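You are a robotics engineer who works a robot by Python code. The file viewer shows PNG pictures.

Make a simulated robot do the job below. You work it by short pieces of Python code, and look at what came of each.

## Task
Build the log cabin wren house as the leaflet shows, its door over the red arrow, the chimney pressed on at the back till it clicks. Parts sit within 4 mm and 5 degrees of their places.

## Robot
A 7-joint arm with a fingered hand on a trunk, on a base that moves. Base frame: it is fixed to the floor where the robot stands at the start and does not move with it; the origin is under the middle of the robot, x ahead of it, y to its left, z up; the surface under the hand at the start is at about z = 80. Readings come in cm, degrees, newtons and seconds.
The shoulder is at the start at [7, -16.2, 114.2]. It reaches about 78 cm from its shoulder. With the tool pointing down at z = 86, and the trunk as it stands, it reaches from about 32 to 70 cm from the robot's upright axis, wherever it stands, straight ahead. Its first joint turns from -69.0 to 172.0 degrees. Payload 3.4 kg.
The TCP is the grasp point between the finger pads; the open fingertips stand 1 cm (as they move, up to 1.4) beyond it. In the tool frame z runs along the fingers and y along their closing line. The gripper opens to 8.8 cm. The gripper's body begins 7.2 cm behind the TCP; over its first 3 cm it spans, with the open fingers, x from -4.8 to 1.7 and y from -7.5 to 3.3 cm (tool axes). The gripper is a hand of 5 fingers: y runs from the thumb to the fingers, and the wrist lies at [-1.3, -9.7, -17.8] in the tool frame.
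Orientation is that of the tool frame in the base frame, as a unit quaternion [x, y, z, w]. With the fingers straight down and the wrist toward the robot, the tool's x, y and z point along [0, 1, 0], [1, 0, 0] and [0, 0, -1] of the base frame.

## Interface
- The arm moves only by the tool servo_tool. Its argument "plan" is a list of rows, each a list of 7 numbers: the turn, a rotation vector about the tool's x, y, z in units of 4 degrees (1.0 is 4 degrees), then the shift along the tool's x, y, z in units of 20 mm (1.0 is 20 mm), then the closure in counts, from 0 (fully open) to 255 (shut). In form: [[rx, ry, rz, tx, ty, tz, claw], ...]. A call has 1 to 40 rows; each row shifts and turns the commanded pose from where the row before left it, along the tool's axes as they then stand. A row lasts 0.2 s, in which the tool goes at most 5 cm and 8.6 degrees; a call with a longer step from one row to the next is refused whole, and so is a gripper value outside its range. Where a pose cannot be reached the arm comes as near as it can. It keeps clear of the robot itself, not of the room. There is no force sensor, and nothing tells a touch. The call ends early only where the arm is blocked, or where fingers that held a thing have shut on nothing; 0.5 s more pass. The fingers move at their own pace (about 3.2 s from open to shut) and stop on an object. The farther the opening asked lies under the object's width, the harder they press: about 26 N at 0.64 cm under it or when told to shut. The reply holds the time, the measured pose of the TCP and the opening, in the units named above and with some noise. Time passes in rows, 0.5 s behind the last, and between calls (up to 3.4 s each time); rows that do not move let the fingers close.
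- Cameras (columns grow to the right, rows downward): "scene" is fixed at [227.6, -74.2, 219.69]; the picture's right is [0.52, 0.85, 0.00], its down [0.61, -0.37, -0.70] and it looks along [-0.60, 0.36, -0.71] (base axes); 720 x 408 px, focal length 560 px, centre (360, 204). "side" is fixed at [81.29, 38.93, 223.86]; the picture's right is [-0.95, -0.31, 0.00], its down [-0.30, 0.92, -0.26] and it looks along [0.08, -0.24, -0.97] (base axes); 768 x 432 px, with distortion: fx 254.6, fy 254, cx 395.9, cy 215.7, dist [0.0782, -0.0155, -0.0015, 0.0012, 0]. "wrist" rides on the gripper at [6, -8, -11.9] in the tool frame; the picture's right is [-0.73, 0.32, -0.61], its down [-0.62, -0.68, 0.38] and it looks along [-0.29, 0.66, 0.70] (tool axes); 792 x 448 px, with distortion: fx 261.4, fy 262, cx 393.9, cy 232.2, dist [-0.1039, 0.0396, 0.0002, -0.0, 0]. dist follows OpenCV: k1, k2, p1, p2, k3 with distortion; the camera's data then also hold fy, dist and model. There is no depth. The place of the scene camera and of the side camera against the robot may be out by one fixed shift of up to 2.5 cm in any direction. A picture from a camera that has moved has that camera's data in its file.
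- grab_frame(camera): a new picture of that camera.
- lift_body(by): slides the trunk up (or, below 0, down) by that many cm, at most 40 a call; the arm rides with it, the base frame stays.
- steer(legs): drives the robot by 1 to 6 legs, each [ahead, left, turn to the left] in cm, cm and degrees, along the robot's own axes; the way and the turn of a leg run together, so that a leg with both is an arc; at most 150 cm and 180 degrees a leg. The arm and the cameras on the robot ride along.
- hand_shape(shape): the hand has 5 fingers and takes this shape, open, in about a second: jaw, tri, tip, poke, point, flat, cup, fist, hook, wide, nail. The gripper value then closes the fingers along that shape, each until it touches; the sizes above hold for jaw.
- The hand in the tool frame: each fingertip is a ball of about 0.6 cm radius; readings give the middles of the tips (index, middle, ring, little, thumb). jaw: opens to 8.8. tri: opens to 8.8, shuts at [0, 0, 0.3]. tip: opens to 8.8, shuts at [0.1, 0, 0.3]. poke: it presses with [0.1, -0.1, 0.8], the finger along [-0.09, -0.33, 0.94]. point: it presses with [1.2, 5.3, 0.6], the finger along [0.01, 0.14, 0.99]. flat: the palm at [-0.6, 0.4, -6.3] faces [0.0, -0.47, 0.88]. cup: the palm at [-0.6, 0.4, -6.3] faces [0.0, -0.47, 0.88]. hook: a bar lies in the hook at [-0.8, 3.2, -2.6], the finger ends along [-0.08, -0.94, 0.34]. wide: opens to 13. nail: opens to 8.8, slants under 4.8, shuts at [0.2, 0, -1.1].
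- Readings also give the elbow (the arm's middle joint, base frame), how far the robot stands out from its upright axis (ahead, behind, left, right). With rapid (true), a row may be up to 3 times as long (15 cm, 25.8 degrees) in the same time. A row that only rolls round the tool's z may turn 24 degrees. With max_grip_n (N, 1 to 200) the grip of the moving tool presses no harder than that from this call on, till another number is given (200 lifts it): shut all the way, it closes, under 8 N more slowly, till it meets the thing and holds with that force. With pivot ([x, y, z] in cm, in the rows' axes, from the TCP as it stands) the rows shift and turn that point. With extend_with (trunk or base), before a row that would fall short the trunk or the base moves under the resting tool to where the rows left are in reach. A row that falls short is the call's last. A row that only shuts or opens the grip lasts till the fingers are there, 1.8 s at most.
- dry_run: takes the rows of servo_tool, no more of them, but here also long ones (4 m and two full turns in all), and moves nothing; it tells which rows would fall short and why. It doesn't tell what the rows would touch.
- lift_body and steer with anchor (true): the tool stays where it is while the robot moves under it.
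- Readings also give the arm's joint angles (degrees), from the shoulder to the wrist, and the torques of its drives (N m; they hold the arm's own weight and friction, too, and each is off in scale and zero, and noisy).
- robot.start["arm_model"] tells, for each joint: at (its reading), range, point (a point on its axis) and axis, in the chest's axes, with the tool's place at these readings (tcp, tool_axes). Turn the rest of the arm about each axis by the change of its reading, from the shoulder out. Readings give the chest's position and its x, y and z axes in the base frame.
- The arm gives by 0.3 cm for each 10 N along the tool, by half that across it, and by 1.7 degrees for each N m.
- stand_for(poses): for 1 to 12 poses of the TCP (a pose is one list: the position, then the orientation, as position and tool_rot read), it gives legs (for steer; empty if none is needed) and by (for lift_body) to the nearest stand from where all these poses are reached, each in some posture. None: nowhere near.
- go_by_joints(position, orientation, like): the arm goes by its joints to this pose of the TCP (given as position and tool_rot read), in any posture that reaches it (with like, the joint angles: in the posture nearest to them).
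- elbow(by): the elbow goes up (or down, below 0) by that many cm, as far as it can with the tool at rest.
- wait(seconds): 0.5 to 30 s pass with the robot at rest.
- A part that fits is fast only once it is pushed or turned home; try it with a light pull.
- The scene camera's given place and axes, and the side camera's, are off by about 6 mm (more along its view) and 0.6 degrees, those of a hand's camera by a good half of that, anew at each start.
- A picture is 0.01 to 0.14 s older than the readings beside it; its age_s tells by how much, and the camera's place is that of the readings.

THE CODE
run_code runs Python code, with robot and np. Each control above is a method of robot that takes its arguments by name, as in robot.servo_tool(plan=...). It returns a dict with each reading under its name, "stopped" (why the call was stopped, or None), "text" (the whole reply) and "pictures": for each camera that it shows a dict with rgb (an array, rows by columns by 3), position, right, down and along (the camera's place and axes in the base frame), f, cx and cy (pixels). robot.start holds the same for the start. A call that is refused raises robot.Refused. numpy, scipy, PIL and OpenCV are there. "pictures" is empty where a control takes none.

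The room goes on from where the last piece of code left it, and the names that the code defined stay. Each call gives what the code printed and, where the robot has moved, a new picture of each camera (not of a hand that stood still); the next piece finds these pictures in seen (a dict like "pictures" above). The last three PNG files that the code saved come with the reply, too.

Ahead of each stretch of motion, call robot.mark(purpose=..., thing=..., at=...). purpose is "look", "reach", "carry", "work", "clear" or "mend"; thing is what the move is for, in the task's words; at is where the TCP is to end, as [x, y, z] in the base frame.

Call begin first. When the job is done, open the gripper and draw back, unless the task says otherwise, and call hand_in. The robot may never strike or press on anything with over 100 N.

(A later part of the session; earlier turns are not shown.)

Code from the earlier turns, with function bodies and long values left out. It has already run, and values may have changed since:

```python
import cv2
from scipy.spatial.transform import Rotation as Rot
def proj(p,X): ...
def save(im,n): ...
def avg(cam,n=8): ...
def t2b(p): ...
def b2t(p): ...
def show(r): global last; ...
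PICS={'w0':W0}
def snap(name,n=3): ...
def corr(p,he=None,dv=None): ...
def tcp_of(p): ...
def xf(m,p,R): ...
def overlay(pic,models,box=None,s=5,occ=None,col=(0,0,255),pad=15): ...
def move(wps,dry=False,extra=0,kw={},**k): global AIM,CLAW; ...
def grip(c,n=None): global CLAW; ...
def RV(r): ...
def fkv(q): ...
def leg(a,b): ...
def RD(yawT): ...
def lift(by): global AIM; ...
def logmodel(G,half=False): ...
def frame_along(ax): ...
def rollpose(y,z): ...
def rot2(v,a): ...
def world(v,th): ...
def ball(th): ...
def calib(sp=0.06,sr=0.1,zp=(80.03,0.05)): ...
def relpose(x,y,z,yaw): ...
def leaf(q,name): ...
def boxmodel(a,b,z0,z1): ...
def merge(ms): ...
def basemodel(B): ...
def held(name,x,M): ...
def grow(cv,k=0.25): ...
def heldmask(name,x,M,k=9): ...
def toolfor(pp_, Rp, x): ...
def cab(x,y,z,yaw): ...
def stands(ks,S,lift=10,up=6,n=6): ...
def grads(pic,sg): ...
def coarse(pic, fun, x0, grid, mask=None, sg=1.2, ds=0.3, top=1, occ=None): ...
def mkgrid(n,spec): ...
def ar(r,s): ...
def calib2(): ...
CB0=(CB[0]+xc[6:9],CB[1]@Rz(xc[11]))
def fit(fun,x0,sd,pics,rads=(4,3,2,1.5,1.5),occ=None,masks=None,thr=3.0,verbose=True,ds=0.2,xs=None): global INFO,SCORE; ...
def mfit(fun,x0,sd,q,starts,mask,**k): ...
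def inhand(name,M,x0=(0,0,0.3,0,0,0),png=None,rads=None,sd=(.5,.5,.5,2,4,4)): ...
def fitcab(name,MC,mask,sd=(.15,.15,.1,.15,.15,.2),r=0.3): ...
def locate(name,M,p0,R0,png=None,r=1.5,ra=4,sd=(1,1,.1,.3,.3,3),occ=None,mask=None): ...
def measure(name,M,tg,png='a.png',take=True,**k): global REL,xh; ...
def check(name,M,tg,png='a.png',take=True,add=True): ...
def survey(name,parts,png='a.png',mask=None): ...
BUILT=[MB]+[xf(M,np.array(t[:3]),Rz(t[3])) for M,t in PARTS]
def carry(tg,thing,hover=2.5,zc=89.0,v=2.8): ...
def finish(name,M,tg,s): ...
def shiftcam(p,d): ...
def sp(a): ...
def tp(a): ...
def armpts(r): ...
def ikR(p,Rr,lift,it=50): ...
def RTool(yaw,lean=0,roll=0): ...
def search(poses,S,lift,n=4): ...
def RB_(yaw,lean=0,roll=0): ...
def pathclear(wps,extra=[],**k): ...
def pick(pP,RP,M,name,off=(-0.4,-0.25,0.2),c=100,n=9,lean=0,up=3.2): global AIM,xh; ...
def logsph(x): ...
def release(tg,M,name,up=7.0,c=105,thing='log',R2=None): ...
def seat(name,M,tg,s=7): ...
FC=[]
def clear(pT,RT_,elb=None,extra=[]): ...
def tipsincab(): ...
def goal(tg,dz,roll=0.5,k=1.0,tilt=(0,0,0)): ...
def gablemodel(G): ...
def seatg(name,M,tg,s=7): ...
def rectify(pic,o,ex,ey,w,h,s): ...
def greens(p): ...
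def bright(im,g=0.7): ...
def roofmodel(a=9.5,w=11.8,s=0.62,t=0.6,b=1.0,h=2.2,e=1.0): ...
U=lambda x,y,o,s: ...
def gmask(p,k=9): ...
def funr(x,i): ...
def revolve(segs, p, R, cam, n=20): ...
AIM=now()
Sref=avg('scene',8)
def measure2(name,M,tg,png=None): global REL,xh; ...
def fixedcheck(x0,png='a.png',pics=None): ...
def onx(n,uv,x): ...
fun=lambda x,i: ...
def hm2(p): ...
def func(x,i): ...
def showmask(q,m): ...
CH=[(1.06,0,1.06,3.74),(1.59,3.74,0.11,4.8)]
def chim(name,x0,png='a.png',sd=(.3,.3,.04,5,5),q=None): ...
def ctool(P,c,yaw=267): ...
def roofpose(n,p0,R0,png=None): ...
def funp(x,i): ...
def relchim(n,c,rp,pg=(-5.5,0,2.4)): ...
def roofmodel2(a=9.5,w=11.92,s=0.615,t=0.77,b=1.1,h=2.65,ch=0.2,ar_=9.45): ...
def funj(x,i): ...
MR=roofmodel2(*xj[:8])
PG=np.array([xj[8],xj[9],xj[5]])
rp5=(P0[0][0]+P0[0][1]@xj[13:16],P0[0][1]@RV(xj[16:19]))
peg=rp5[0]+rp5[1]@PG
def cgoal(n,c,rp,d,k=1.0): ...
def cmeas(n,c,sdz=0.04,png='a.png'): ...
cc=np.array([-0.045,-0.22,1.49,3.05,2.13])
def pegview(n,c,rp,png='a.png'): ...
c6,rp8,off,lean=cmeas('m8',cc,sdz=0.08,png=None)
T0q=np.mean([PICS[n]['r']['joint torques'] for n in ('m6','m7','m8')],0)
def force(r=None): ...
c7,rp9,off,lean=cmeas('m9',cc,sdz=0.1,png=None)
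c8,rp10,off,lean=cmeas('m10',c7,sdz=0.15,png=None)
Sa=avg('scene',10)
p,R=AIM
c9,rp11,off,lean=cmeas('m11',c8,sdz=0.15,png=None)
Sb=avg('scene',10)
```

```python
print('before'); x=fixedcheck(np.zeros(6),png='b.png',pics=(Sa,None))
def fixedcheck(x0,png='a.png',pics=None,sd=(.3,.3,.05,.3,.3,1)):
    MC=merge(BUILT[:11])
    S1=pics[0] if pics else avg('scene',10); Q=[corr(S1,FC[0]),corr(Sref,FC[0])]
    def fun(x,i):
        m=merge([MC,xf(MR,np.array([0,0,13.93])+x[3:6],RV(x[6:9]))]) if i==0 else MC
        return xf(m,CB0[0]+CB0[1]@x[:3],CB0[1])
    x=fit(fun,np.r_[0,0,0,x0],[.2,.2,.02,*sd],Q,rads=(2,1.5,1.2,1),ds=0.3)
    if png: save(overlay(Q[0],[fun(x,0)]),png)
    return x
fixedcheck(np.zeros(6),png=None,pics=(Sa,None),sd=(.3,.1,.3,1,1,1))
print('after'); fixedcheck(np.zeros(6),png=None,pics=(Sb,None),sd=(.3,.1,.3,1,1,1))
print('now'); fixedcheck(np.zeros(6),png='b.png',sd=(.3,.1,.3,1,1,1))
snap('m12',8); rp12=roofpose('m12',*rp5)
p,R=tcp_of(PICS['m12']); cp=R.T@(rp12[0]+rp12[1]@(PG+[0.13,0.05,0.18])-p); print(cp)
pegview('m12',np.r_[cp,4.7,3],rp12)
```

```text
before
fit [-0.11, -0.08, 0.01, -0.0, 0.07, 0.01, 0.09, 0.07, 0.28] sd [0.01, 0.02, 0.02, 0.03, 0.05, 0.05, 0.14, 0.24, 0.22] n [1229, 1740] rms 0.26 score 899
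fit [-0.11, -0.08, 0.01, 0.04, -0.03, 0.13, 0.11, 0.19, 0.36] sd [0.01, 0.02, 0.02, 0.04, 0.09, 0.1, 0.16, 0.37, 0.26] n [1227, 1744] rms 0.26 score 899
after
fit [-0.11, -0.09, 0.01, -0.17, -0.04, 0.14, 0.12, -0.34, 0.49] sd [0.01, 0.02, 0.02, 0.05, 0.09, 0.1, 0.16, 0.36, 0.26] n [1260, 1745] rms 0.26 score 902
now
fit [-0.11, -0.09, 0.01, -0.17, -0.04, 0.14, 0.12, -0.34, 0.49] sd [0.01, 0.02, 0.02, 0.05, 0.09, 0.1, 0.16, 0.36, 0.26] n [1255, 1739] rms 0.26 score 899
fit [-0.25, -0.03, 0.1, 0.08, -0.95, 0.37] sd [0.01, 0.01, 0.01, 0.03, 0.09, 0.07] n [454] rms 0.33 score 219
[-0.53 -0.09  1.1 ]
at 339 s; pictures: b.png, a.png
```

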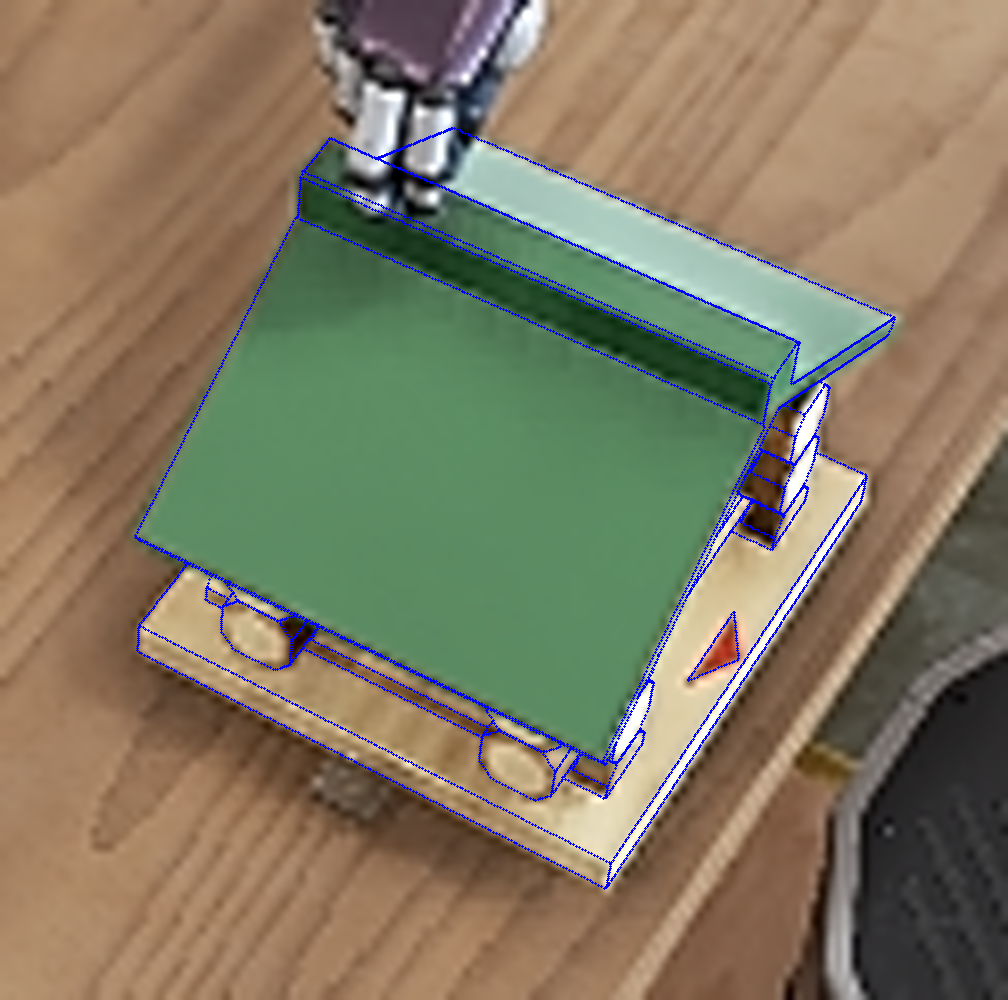

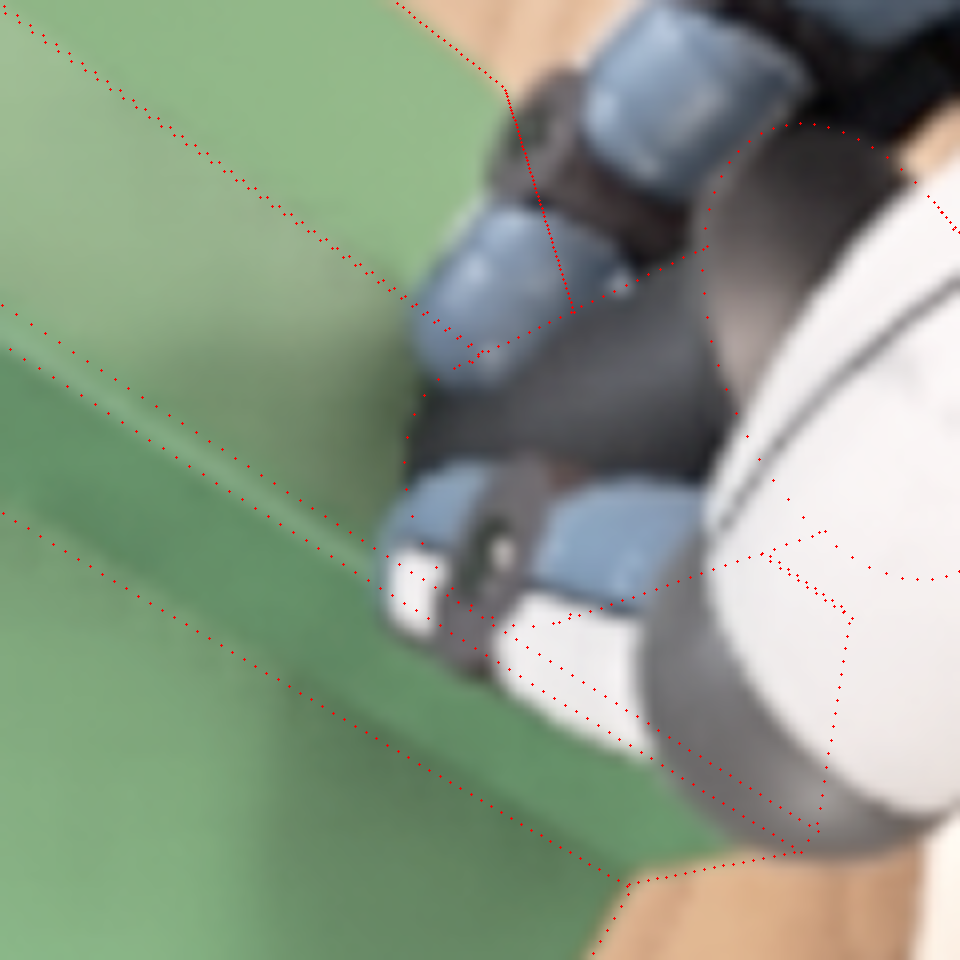

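```python
p,R=AIM
move([(p+t2b([0.40,0.08,1.05]),R,255)],v=0.3,extra=1); force()
snap('m13',8); rp13=roofpose('m13',*rp5); print(last['fingertips'])
fixedcheck(np.zeros(6),png=None,sd=(.3,.1,.3,1,1,1))
p,R=tcp_of(PICS['m13']); cp=R.T@(rp13[0]+rp13[1]@(PG+[0.13,0.05,0.18])-p); print(cp)
pegview('m13',np.r_[cp,4.2,2.7],rp13)
```

```text
t 340.4 stop None | p [139.71   3.58  99.46] T [129.64 -52.2   99.46] yaw -69.89 zax [-0.008, -0.068, -0.998] w 0.94
   q [74.5, 20.5, -82.4, 91.9, 52.0, -58.6, 35.0] base [152.56, 57.56, -110.7] chest [152.64, 57.51, 123.83]
   err T [-0.04 -0.1   0.16] [-0.03 -0.37 -0.24] 6 rows
   force on hand T [1.3 0.6 1.3] dtau [-0.75  0.36 -0.79 -0.3  -0.36 -0.18 -0.11]
fit [-0.3, -0.15, 0.19, -0.68, 0.12, 0.97] sd [0.01, 0.01, 0.01, 0.03, 0.1, 0.07] n [298] rms 0.37 score 200
[[0.72, 0.13, 0.01], [-0.79, 1.53, 0.5], [-2.2, -0.35, -5.46], [-3.07, -0.49, -5.92], [-0.17, -0.91, 0.11]]
fit [-0.12, -0.09, 0.01, -0.26, -0.05, 0.06, 0.11, 0.45, 0.78] sd [0.01, 0.02, 0.02, 0.05, 0.09, 0.1, 0.16, 0.36, 0.26] n [1242, 1737] rms 0.26 score 900
[-0.67 -0.03  1.23]
at 340 s; pictures: scene, wrist, side, a.png
```

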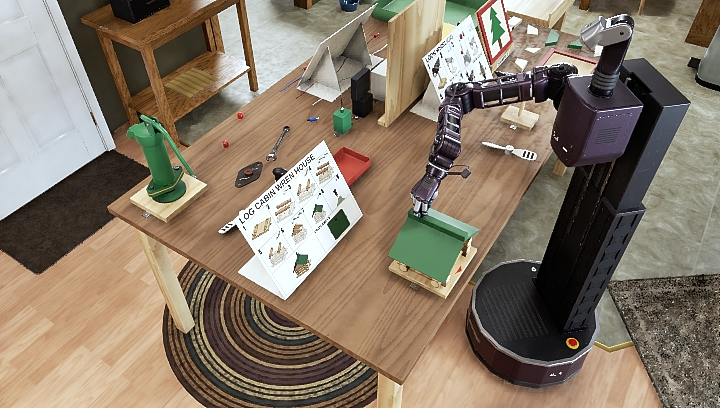

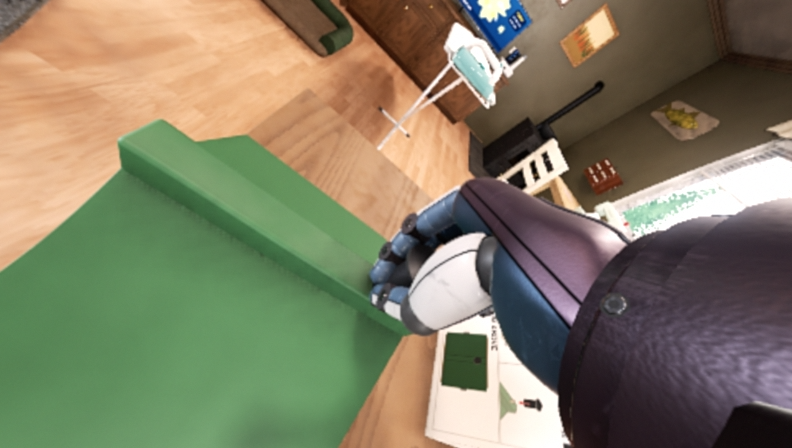

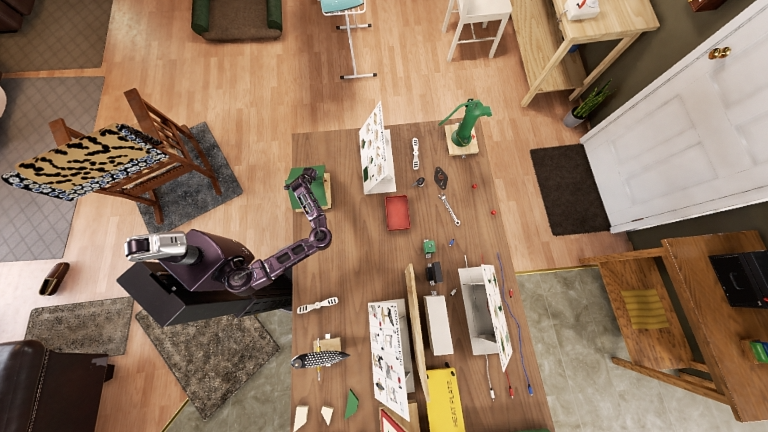

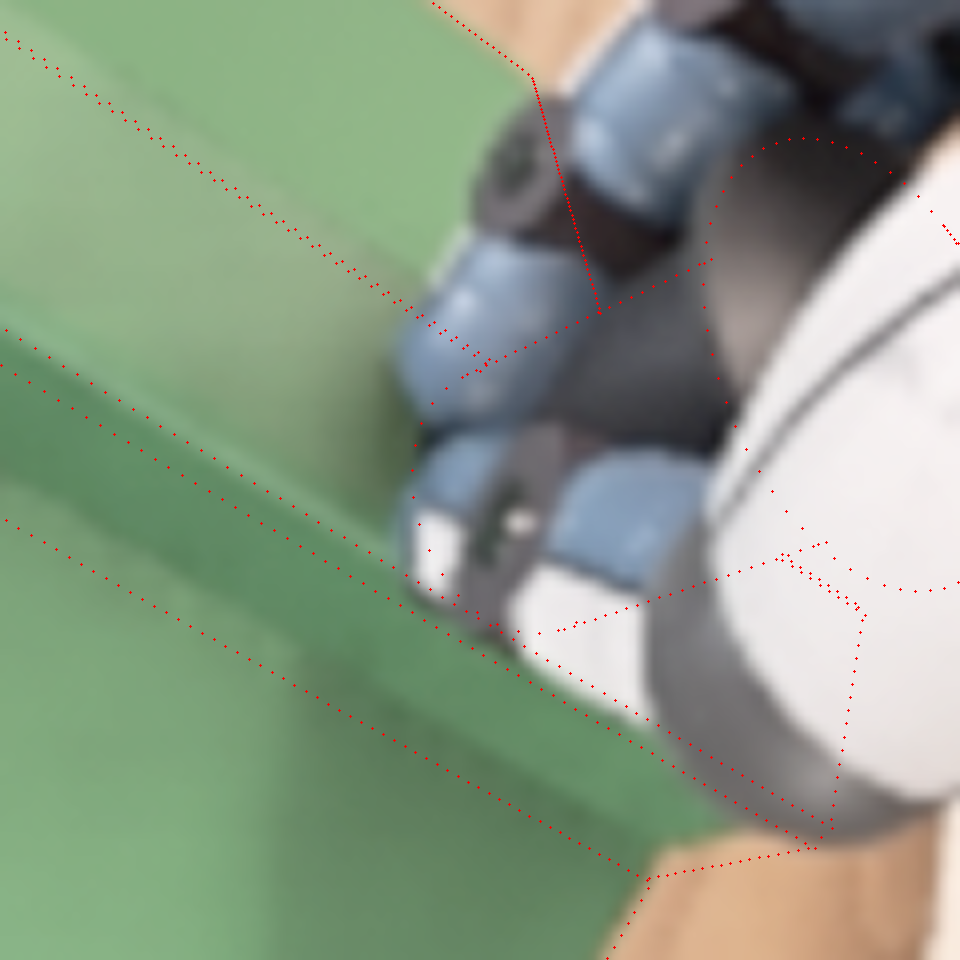

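```python
robot.mark(purpose='mend',thing='chimney',at=(peg+[0,0,1.6]).tolist())
grip(135); force()
snap('m14',10)
def roofpose(n,p0,R0,png=None):
    q=corr(PICS[n]); fun=lambda x,i: xf(MR,p0+R0@x[:3],R0@RV(x[3:])); m=gmask(q,11)|hm2(PICS[n])
    for z in (0.5,2,3.7): cv2.circle(m.view(np.uint8),tuple(proj(q,p0+R0@(PG+[0,0,z]))[0].round().astype(int).tolist()),26,1,-1)
    st=coarse(q,fun,np.zeros(6),mkgrid(6,{0:ar(.45,.15),1:ar(.3,.15),5:ar(1,1)}),m,top=3,ds=0.3)[0]
    x=mfit(fun,np.zeros(6),[.3,.3,.3,1,1,1],q,[np.zeros(6)]+st,m,thr=2)
    if png: save(overlay(q,[fun(x,0)]),png)
    return p0+R0@x[:3],R0@RV(x[3:])
rp13=roofpose('m13',*rp5); rp14=roofpose('m14',*rp5,png='b.png')
fixedcheck(np.zeros(6),png=None,sd=(.3,.1,.3,1,1,1))
def chimroof(n,rp,sd=(.05,.05,.3,1,1),png='a.png',box=None):
    q=corr(PICS[n]); m=hm2(PICS[n])
    fun=lambda x,i: revolve(CH,rp[0]+rp[1]@(PG+x[:3]),rp[1]@RV([x[3],x[4],0]),q['position'],32)
    x=mfit(fun,np.zeros(5),sd,q,[np.r_[0,0,z,0,0] for z in (0,.2,.4)],m,ds=0.08)
    q['rgb']=bright(q['rgb']); u,v=proj(q,rp[0]+rp[1]@(PG+[0,0,2]))[0].round().astype(int)
    if png: save(overlay(q,[fun(x,0),xf(MR,*rp)],box=(u-60,max(0,v-60),u+60,v+60),s=8,col=(255,0,0)),png)
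    return x
chimroof('m14',rp14,sd=(.3,.3,.3,3,3),png=None); chimroof('m14',rp14)
```

```text
t 341.9 stop None | p [139.56   3.45  99.56] T [129.45 -52.26  99.56] yaw -69.87 zax [-0.015, -0.074, -0.997] w 4.11
   q [74.6, 20.5, -82.4, 92.0, 51.5, -58.8, 35.2] base [152.56, 57.56, -110.7] chest [152.62, 57.54, 123.94]
   tips [[0.72, 2.69, 0.4], [-0.75, 2.7, 0.27]] [0.06, -2.74, 0.18]
   force on hand T [-2.   1.   3.8] dtau [-2.07 -0.78 -1.64  0.43  0.34  0.03  0.07]
fit [-0.29, -0.34, 0.23, 0.02, 0.16, 0.86] sd [0.01, 0.01, 0.01, 0.03, 0.09, 0.07] n [447] rms 0.29 score 232 of [181, 232, 232, 232]
fit [-0.18, -0.25, 0.06, 0.14, -0.02, 0.54] sd [0.01, 0.01, 0.01, 0.03, 0.09, 0.07] n [449] rms 0.34 score 228 of [193, 228, 228, 228]
fit [-0.12, -0.09, 0.01, -0.22, -0.05, 0.06, 0.1, 0.24, 0.52] sd [0.01, 0.02, 0.02, 0.05, 0.09, 0.1, 0.16, 0.36, 0.26] n [1240, 1737] rms 0.26 score 899
fit [0.2, 0.14, 0.29, 0.73, -0.27] sd [0.04, 0.04, 0.06, 0.46, 0.28] n [121] rms 0.22 score 49 of [49, 49, 49]
fit [0.1, 0.05, 0.14, 1.27, -0.19] sd [0.03, 0.03, 0.05, 0.42, 0.3] n [122] rms 0.32 score 44 of [44, 44, 44]
at 342 s; pictures: scene, wrist, side, b.png, a.png
```

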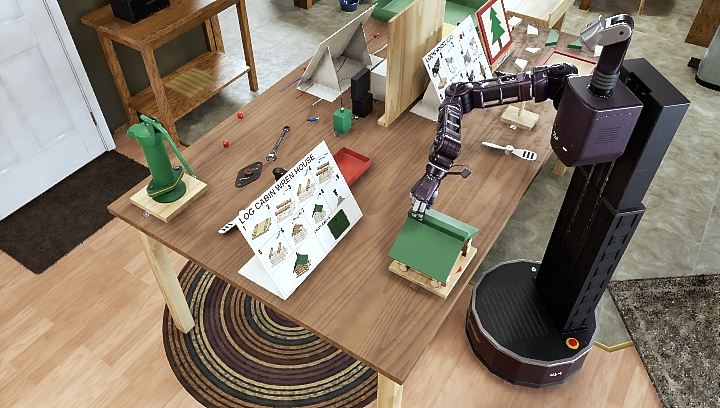

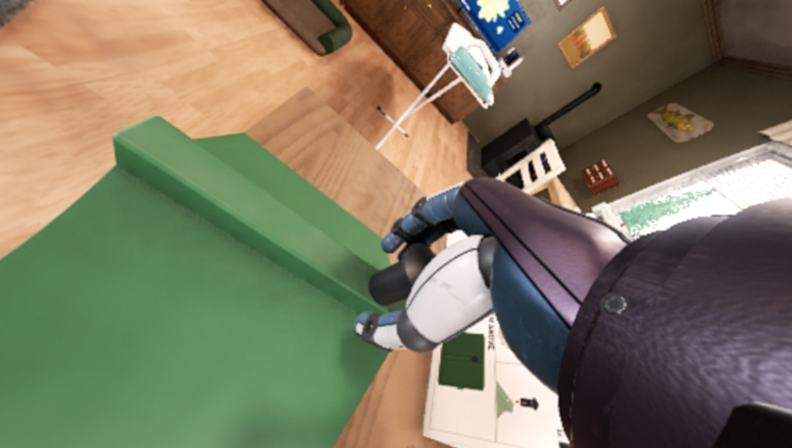

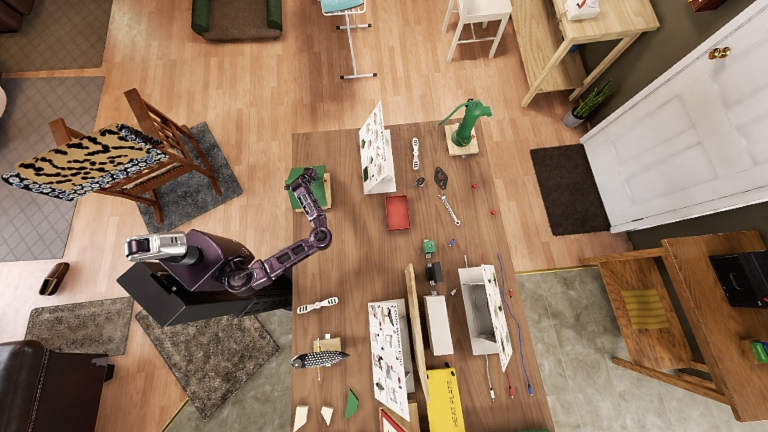

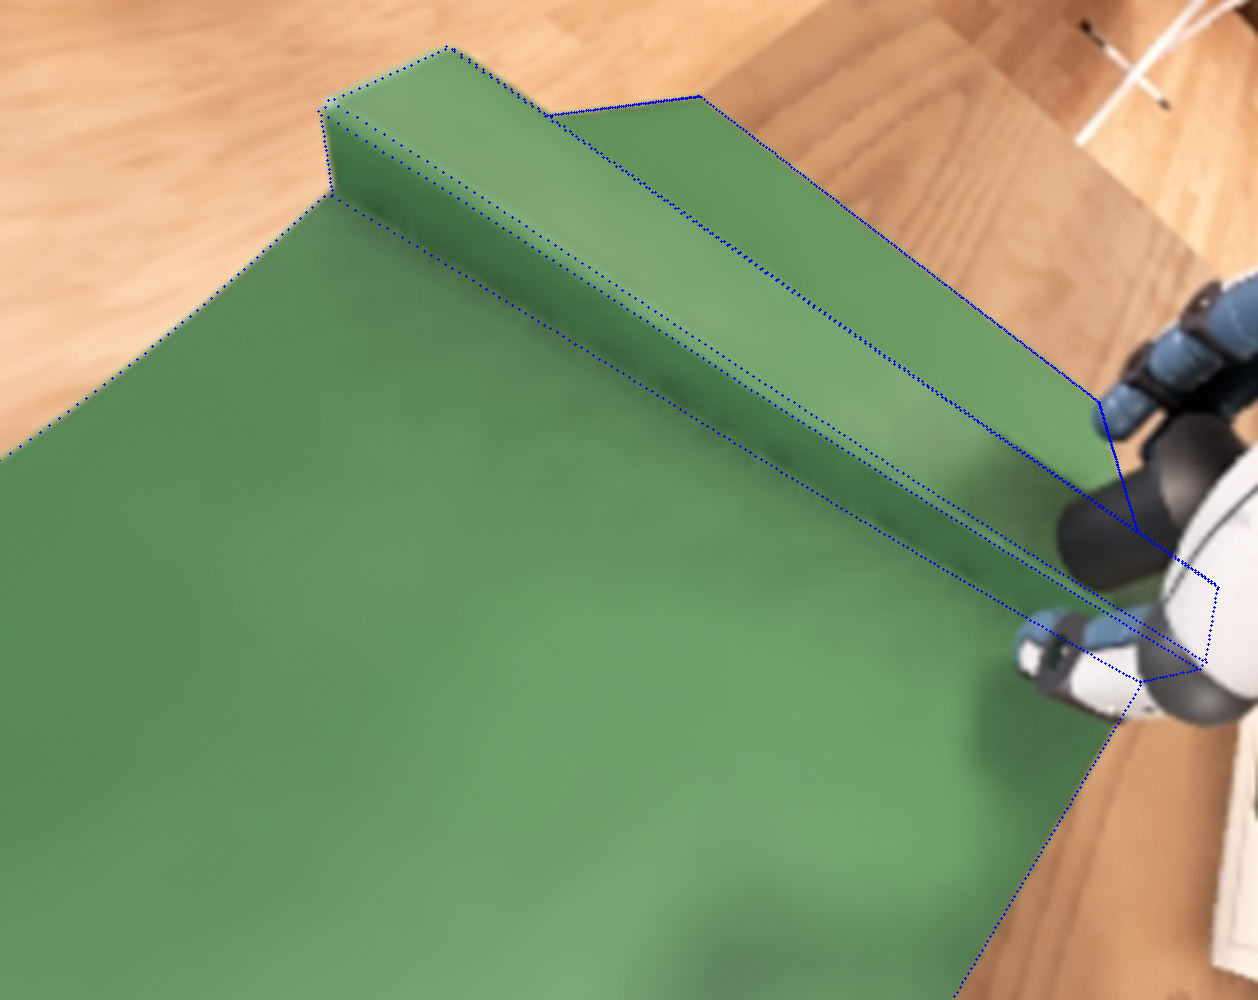

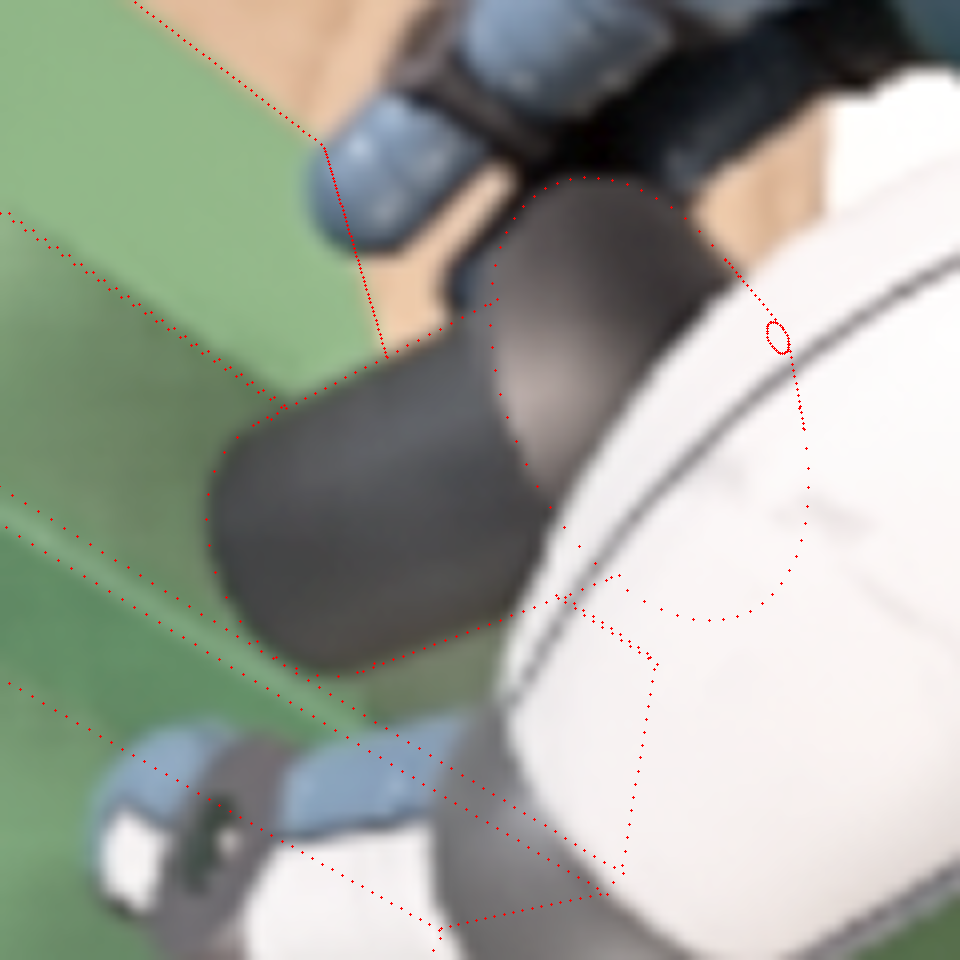

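```python
p,R=tcp_of(PICS['m14']); foot=rp14[0]+rp14[1]@(PG+[0.04,0,0]); print(R.T@(foot-p))
Rt=RD(267); pt=foot-Rt@[0,-0.08,1.95]
move([(AIM[0]+pt-p+[0,0,0.12],Rt,150)],v=0.4,w=2,extra=1); force()
snap('m15',8); rp15=roofpose('m15',*rp5); x15=chimroof('m15',rp15)
p,R=tcp_of(PICS['m15']); foot=rp15[0]+rp15[1]@(PG+[0.04,0,0]); print('foot in tool',R.T@(foot-p),last['fingertips'])
fixedcheck(np.zeros(6),png=None,sd=(.3,.1,.3,1,1,1))
```

```text
[-0.53  0.18  1.51]
t 343.7 stop None | p [139.25   2.9   99.97] T [128.95 -52.64  99.97] yaw -69.85 zax [0.0, 0.0, -1.0] w 3.7
   q [76.2, 19.0, -81.7, 87.2, 58.8, -60.1, 30.4] base [152.57, 57.56, -110.7] chest [152.67, 57.46, 123.89]
   err T [-0.03  0.04 -0.09] [-0.01  0.13 -0.09] 5 rows
   force on hand T [-0.3 -0.5 -0.3] dtau [-0.05  0.36 -0.16  0.24  0.04 -0.01  0.03]
fit [-0.23, -0.11, 0.11, 0.09, -0.06, 0.64] sd [0.01, 0.01, 0.01, 0.03, 0.09, 0.06] n [490] rms 0.30 score 255 of [252, 255, 255, 255]
fit [0.12, 0.04, 0.17, 0.4, -0.34] sd [0.03, 0.03, 0.06, 0.39, 0.31] n [126] rms 0.38 score 41 of [41, 41, 41]
foot in tool [-0.16 -0.15  1.82] [[0.69, 2.38, 0.33], [-0.83, 2.36, 0.3], [-2.11, -0.66, -4.6], [-3.07, -0.72, -5.23], [-0.02, -2.5, 0.21]]
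fit [-0.11, -0.09, 0.01, -0.19, -0.04, 0.07, 0.04, 0.26, 0.54] sd [0.01, 0.02, 0.02, 0.05, 0.09, 0.1, 0.16, 0.37, 0.26] n [1241, 1744] rms 0.26 score 902
at 344 s; pictures: scene, wrist, side, a.png
```

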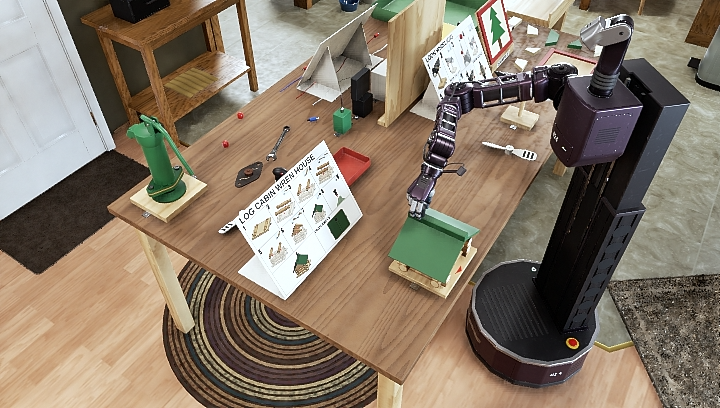

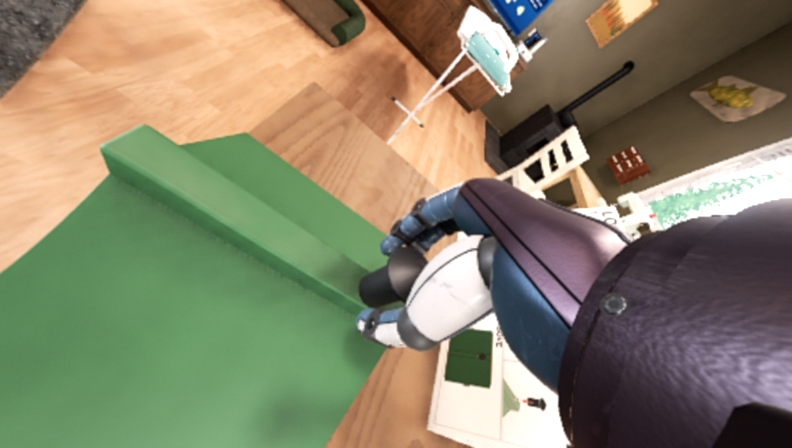

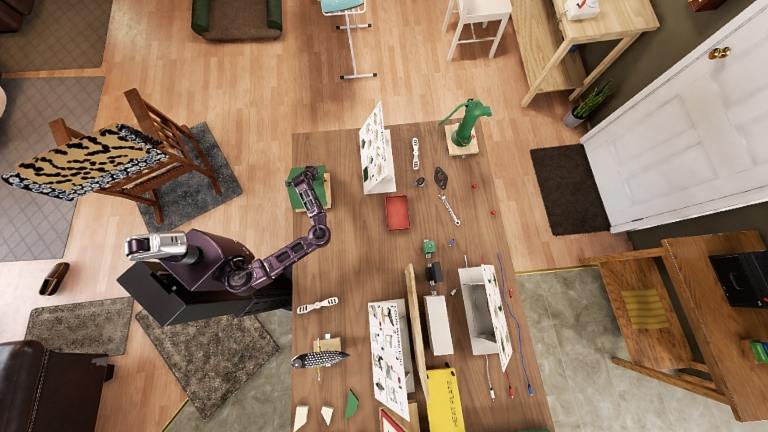

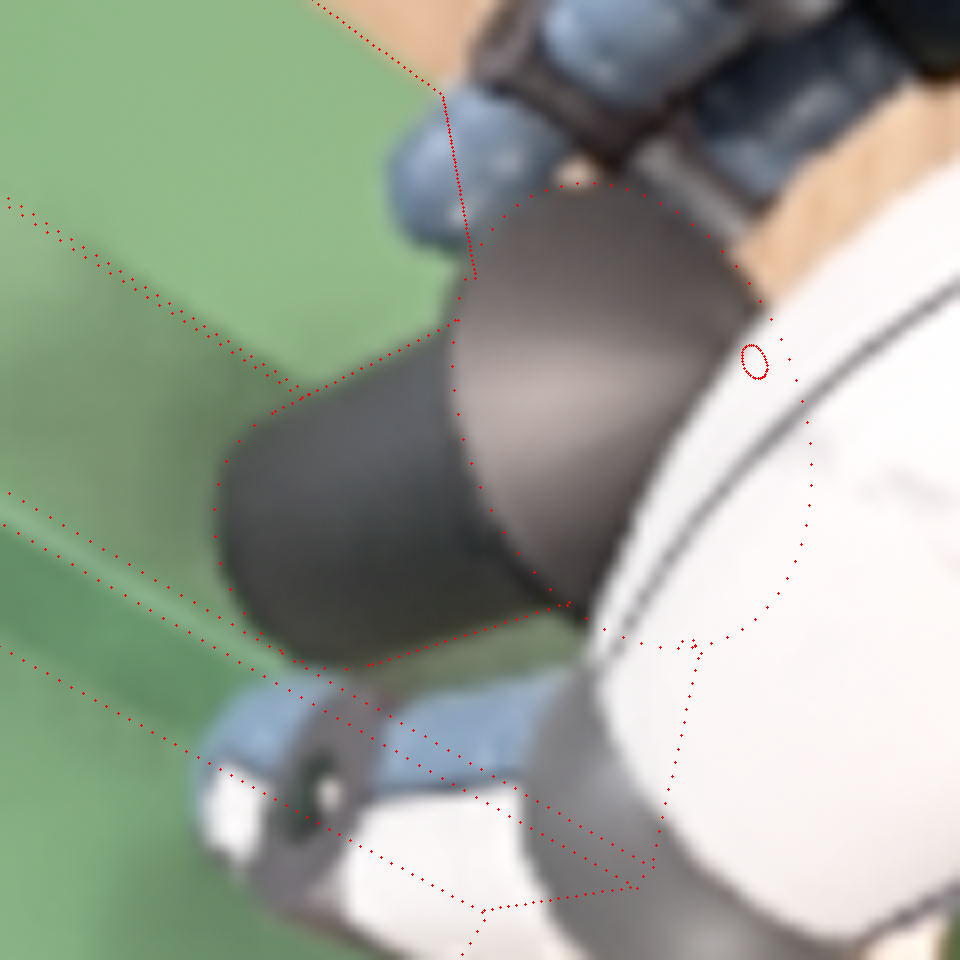

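```python
p,R=AIM
robot.mark(purpose='work',thing='chimney',at=(p+[0,0,0.4]).tolist())
grip(255,5)
snap('m16',6); rp16=roofpose('m16',*rp5); chimroof('m16',rp16,png=None)
print(last['gripper_width'])
if last['gripper_width']<2.0:
    move([(p+[0,0,0.45],R,255)],v=0.18,extra=1); force()
    snap('m17',8); rp17=roofpose('m17',rp15[0]+[0,0,0.15],rp15[1]@RV([0,1.2,0])); chimroof('m17',rp17)
    for r_ in (rp15,rp16,rp17): print('roof',CB0[1].T@(r_[0]-CB0[0])-[0,0,13.93],np.degrees(Rot.from_matrix(CB0[1].T@r_[1]).as_rotvec()),'peg',b2t(r_[0]+r_[1]@PG))
    fixedcheck(np.zeros(6),png='b.png',sd=(.3,.1,.3,1,2,1)); print(last['fingertips'])
```

```text
t 345.4 stop None | p [139.24   2.91  99.95] T [128.94 -52.63  99.95] yaw -69.85 zax [0.0, 0.0, -1.0] w 1.48
   q [76.1, 19.0, -81.7, 87.2, 58.7, -60.1, 30.4] base [152.57, 57.56, -110.7] chest [152.67, 57.46, 123.89]
   tips [[0.83, 1.09, 0.37], [-0.71, 1.19, 0.3]] [-0.05, -1.68, 0.25]
fit [-0.23, -0.12, 0.11, 0.1, -0.09, 0.62] sd [0.01, 0.01, 0.01, 0.03, 0.09, 0.06] n [510] rms 0.30 score 254 of [198, 254, 254, 254]
fit [0.08, -0.02, 0.05, 1.01, -0.25] sd [0.03, 0.04, 0.07, 0.42, 0.31] n [93] rms 0.34 score 33 of [33, 33, 33]
1.48
t 346.6 stop None | p [139.36   2.84 100.31] T [129.03 -52.74 100.31] yaw -69.96 zax [-0.002, -0.0, -1.0] w 1.49
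   q [77.2, 19.0, -82.8, 87.0, 59.6, -59.6, 30.8] base [152.57, 57.56, -110.7] chest [152.67, 57.43, 123.92]
   err T [-0.08 -0.3  -0.3 ] [-0.09  0.17 -0.15] 5 rows
   force on hand T [ 0.3 -1.1 -2.4] dtau [ 0.93  0.41  0.56  0.21 -0.08 -0.    0.02]
fit [-0.15, -0.33, -0.03, -0.11, 0.27, 0.51] sd [0.01, 0.01, 0.01, 0.03, 0.09, 0.06] n [513] rms 0.31 score 254 of [197, 254, 254, 254]
fit [0.08, -0.02, 0.04, 0.95, -0.24] sd [0.03, 0.04, 0.08, 0.42, 0.31] n [93] rms 0.38 score 32 of [32, 32, 32]
roof [-0.29 -0.14  0.13] [-0.15 -0.05  0.26] peg [128.7  -52.35  98.19]
roof [-0.28 -0.15  0.13] [-0.15 -0.07  0.24] peg [128.7  -52.37  98.18]
roof [-0.44 -0.46  0.25] [-0.26  1.42  0.77] peg [128.62 -52.73  98.45]
fit [-0.12, -0.09, 0.01, -0.39, -0.05, 0.19, 0.03, 1.46, 0.68] sd [0.01, 0.02, 0.02, 0.05, 0.09, 0.1, 0.16, 0.39, 0.28] n [1282, 1738] rms 0.26 score 923
[[0.83, 1.09, 0.37], [-0.71, 1.19, 0.3], [-2.11, -0.46, -5.37], [-3.13, -0.52, -5.78], [-0.05, -1.68, 0.25]]
at 347 s; pictures: scene, wrist, side, a.png, b.png
```

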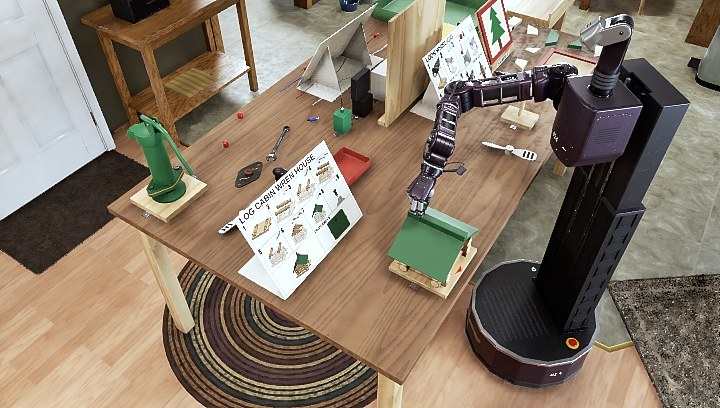

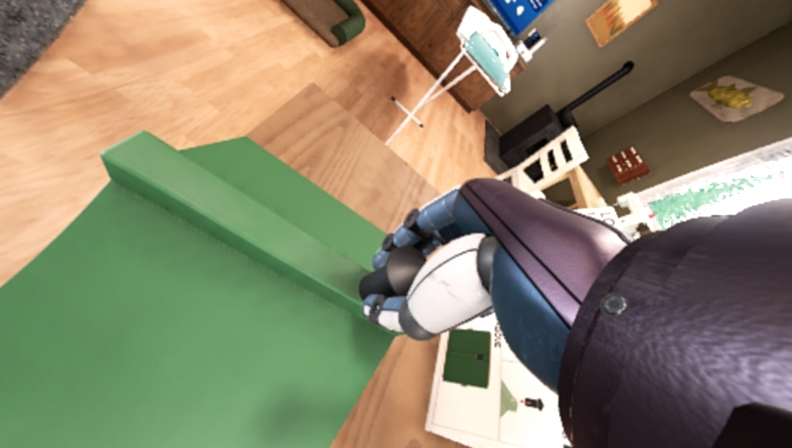

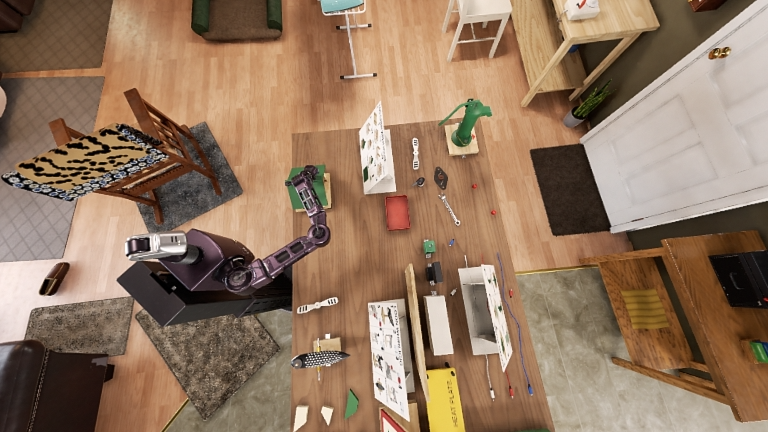

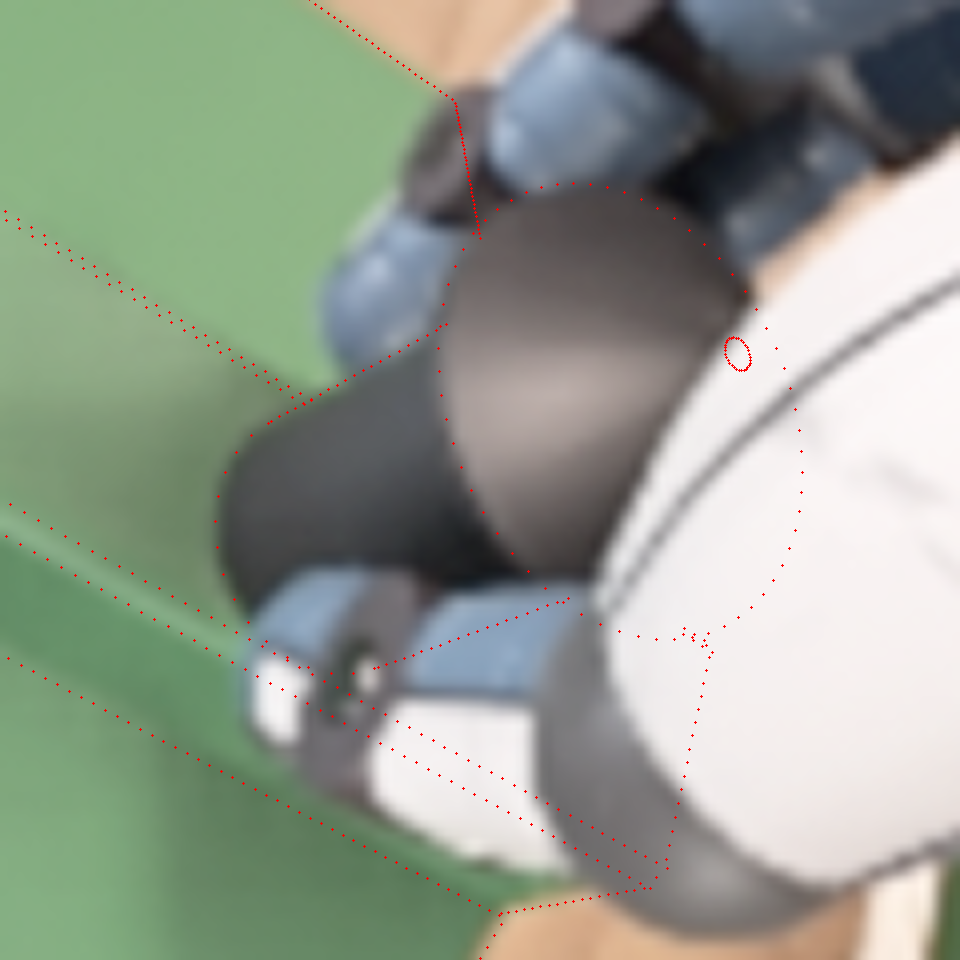

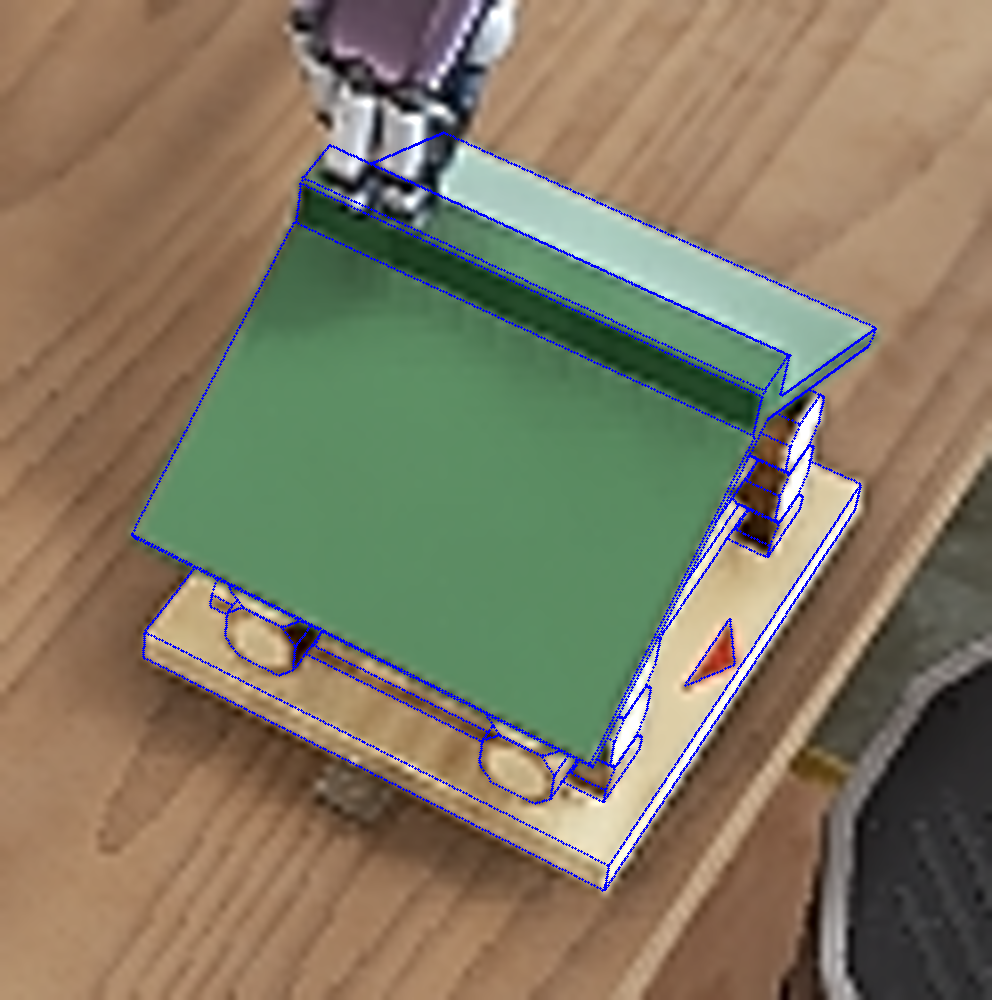

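```python
p,R=AIM
robot.mark(purpose='carry',thing='roof',at=(p+t2b([0.42,0.1,-0.5])).tolist())
move([(p+t2b([0.42,0.1,-0.1]),R,255),(p+t2b([0.42,0.1,-0.5]),R,255)],v=0.18,blend=0,extra=1); force()
def roofrep(n,png=None):
    snap(n,8); r_=roofpose(n,*rp5); chimroof(n,r_,png=png)
    print('roof',CB0[1].T@(r_[0]-CB0[0])-[0,0,13.93],np.degrees(Rot.from_matrix(CB0[1].T@r_[1]).as_rotvec()),'peg',b2t(r_[0]+r_[1]@PG))
    fixedcheck(np.zeros(6),png=None,sd=(.3,.1,.3,1,2,1)); return r_
rp18=roofrep('m18')
```

```text
t 348.1 stop None | p [139.55   3.22  99.91] T [129.35 -52.47  99.91] yaw -69.96 zax [-0.002, -0.002, -1.0] w 1.48
   q [76.7, 19.1, -82.9, 88.1, 58.5, -59.7, 32.0] base [152.57, 57.56, -110.7] chest [152.65, 57.46, 123.93]
   err T [-0.09 -0.05 -0.16] [-0.18  0.04 -0.28] 7 rows
   force on hand T [-1.7 -0.9  2.2] dtau [-1.19 -1.01 -1.09  0.4   0.44 -0.16  0.02]
fit [0.09, -0.2, 0.07, -0.07, -0.13, 0.21] sd [0.01, 0.01, 0.01, 0.03, 0.09, 0.06] n [490] rms 0.33 score 256 of [215, 256, 256, 256]
fit [0.08, -0.02, 0.06, 0.85, -0.19] sd [0.03, 0.04, 0.07, 0.42, 0.32] n [93] rms 0.33 score 30 of [30, 30, 30]
roof [ 0.03 -0.24  0.09] [-0.31 -0.12 -0.18] peg [129.01 -52.39  98.14]
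fit [-0.11, -0.09, 0.01, 0.11, -0.02, 0.14, 0.01, 0.34, 0.18] sd [0.01, 0.02, 0.02, 0.04, 0.09, 0.1, 0.16, 0.37, 0.27] n [1229, 1738] rms 0.26 score 910
at 348 s; pictures: scene, wrist, side
```

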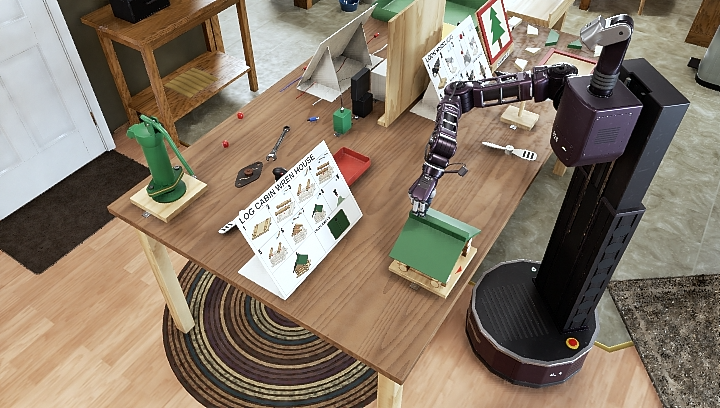

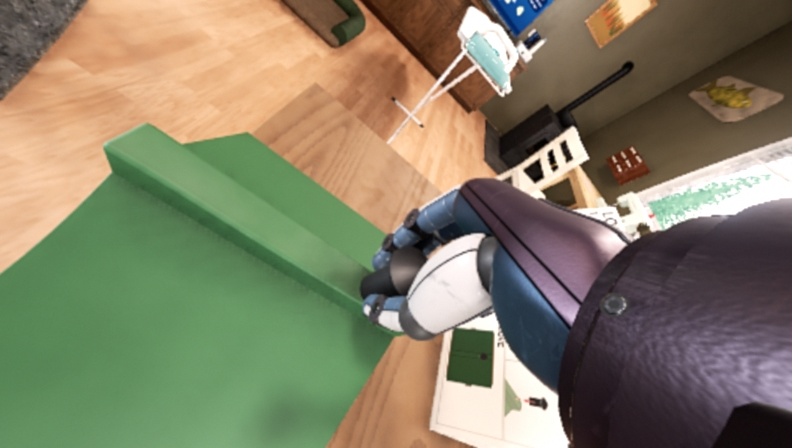

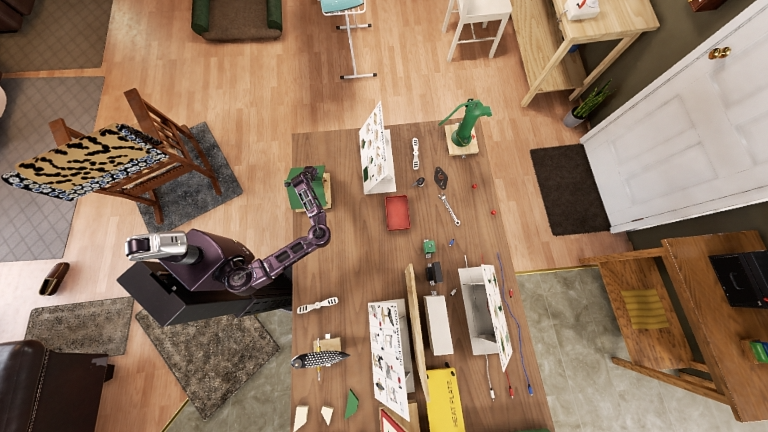

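```python
p,R=AIM
robot.mark(purpose='clear',thing='chimney',at=(p+[0,0,7]).tolist())
grip(100)
rp19=roofrep('m19',png='a.png')
```

```text
t 349.8 stop None | p [139.55   3.13  99.85] T [129.32 -52.55  99.85] yaw -69.85 zax [-0.002, -0.0, -1.0] w 5.31
   q [76.7, 19.0, -82.9, 87.9, 58.6, -59.7, 31.8] base [152.57, 57.56, -110.7] chest [152.67, 57.46, 123.92]
   tips [[0.67, 3.36, 0.3], [-0.62, 3.3, 0.34]] [0.0, -3.42, 0.23]
fit [0.07, -0.24, 0.12, 0.03, -0.07, 0.61] sd [0.01, 0.01, 0.01, 0.03, 0.09, 0.06] n [497] rms 0.31 score 250 of [207, 250, 250, 249]
fit [0.1, 0.03, 0.12, 1.17, 0.06] sd [0.03, 0.03, 0.06, 0.36, 0.28] n [130] rms 0.35 score 43 of [43, 43, 43]
roof [ 0.02 -0.28  0.14] [-0.21 -0.06  0.23] peg [129.   -52.48  98.19]
fit [-0.11, -0.09, 0.01, 0.02, -0.02, 0.07, 0.02, 0.21, 0.38] sd [0.01, 0.02, 0.02, 0.05, 0.09, 0.1, 0.16, 0.41, 0.29] n [1203, 1745] rms 0.26 score 895
at 350 s; pictures: scene, wrist, side, a.png
```

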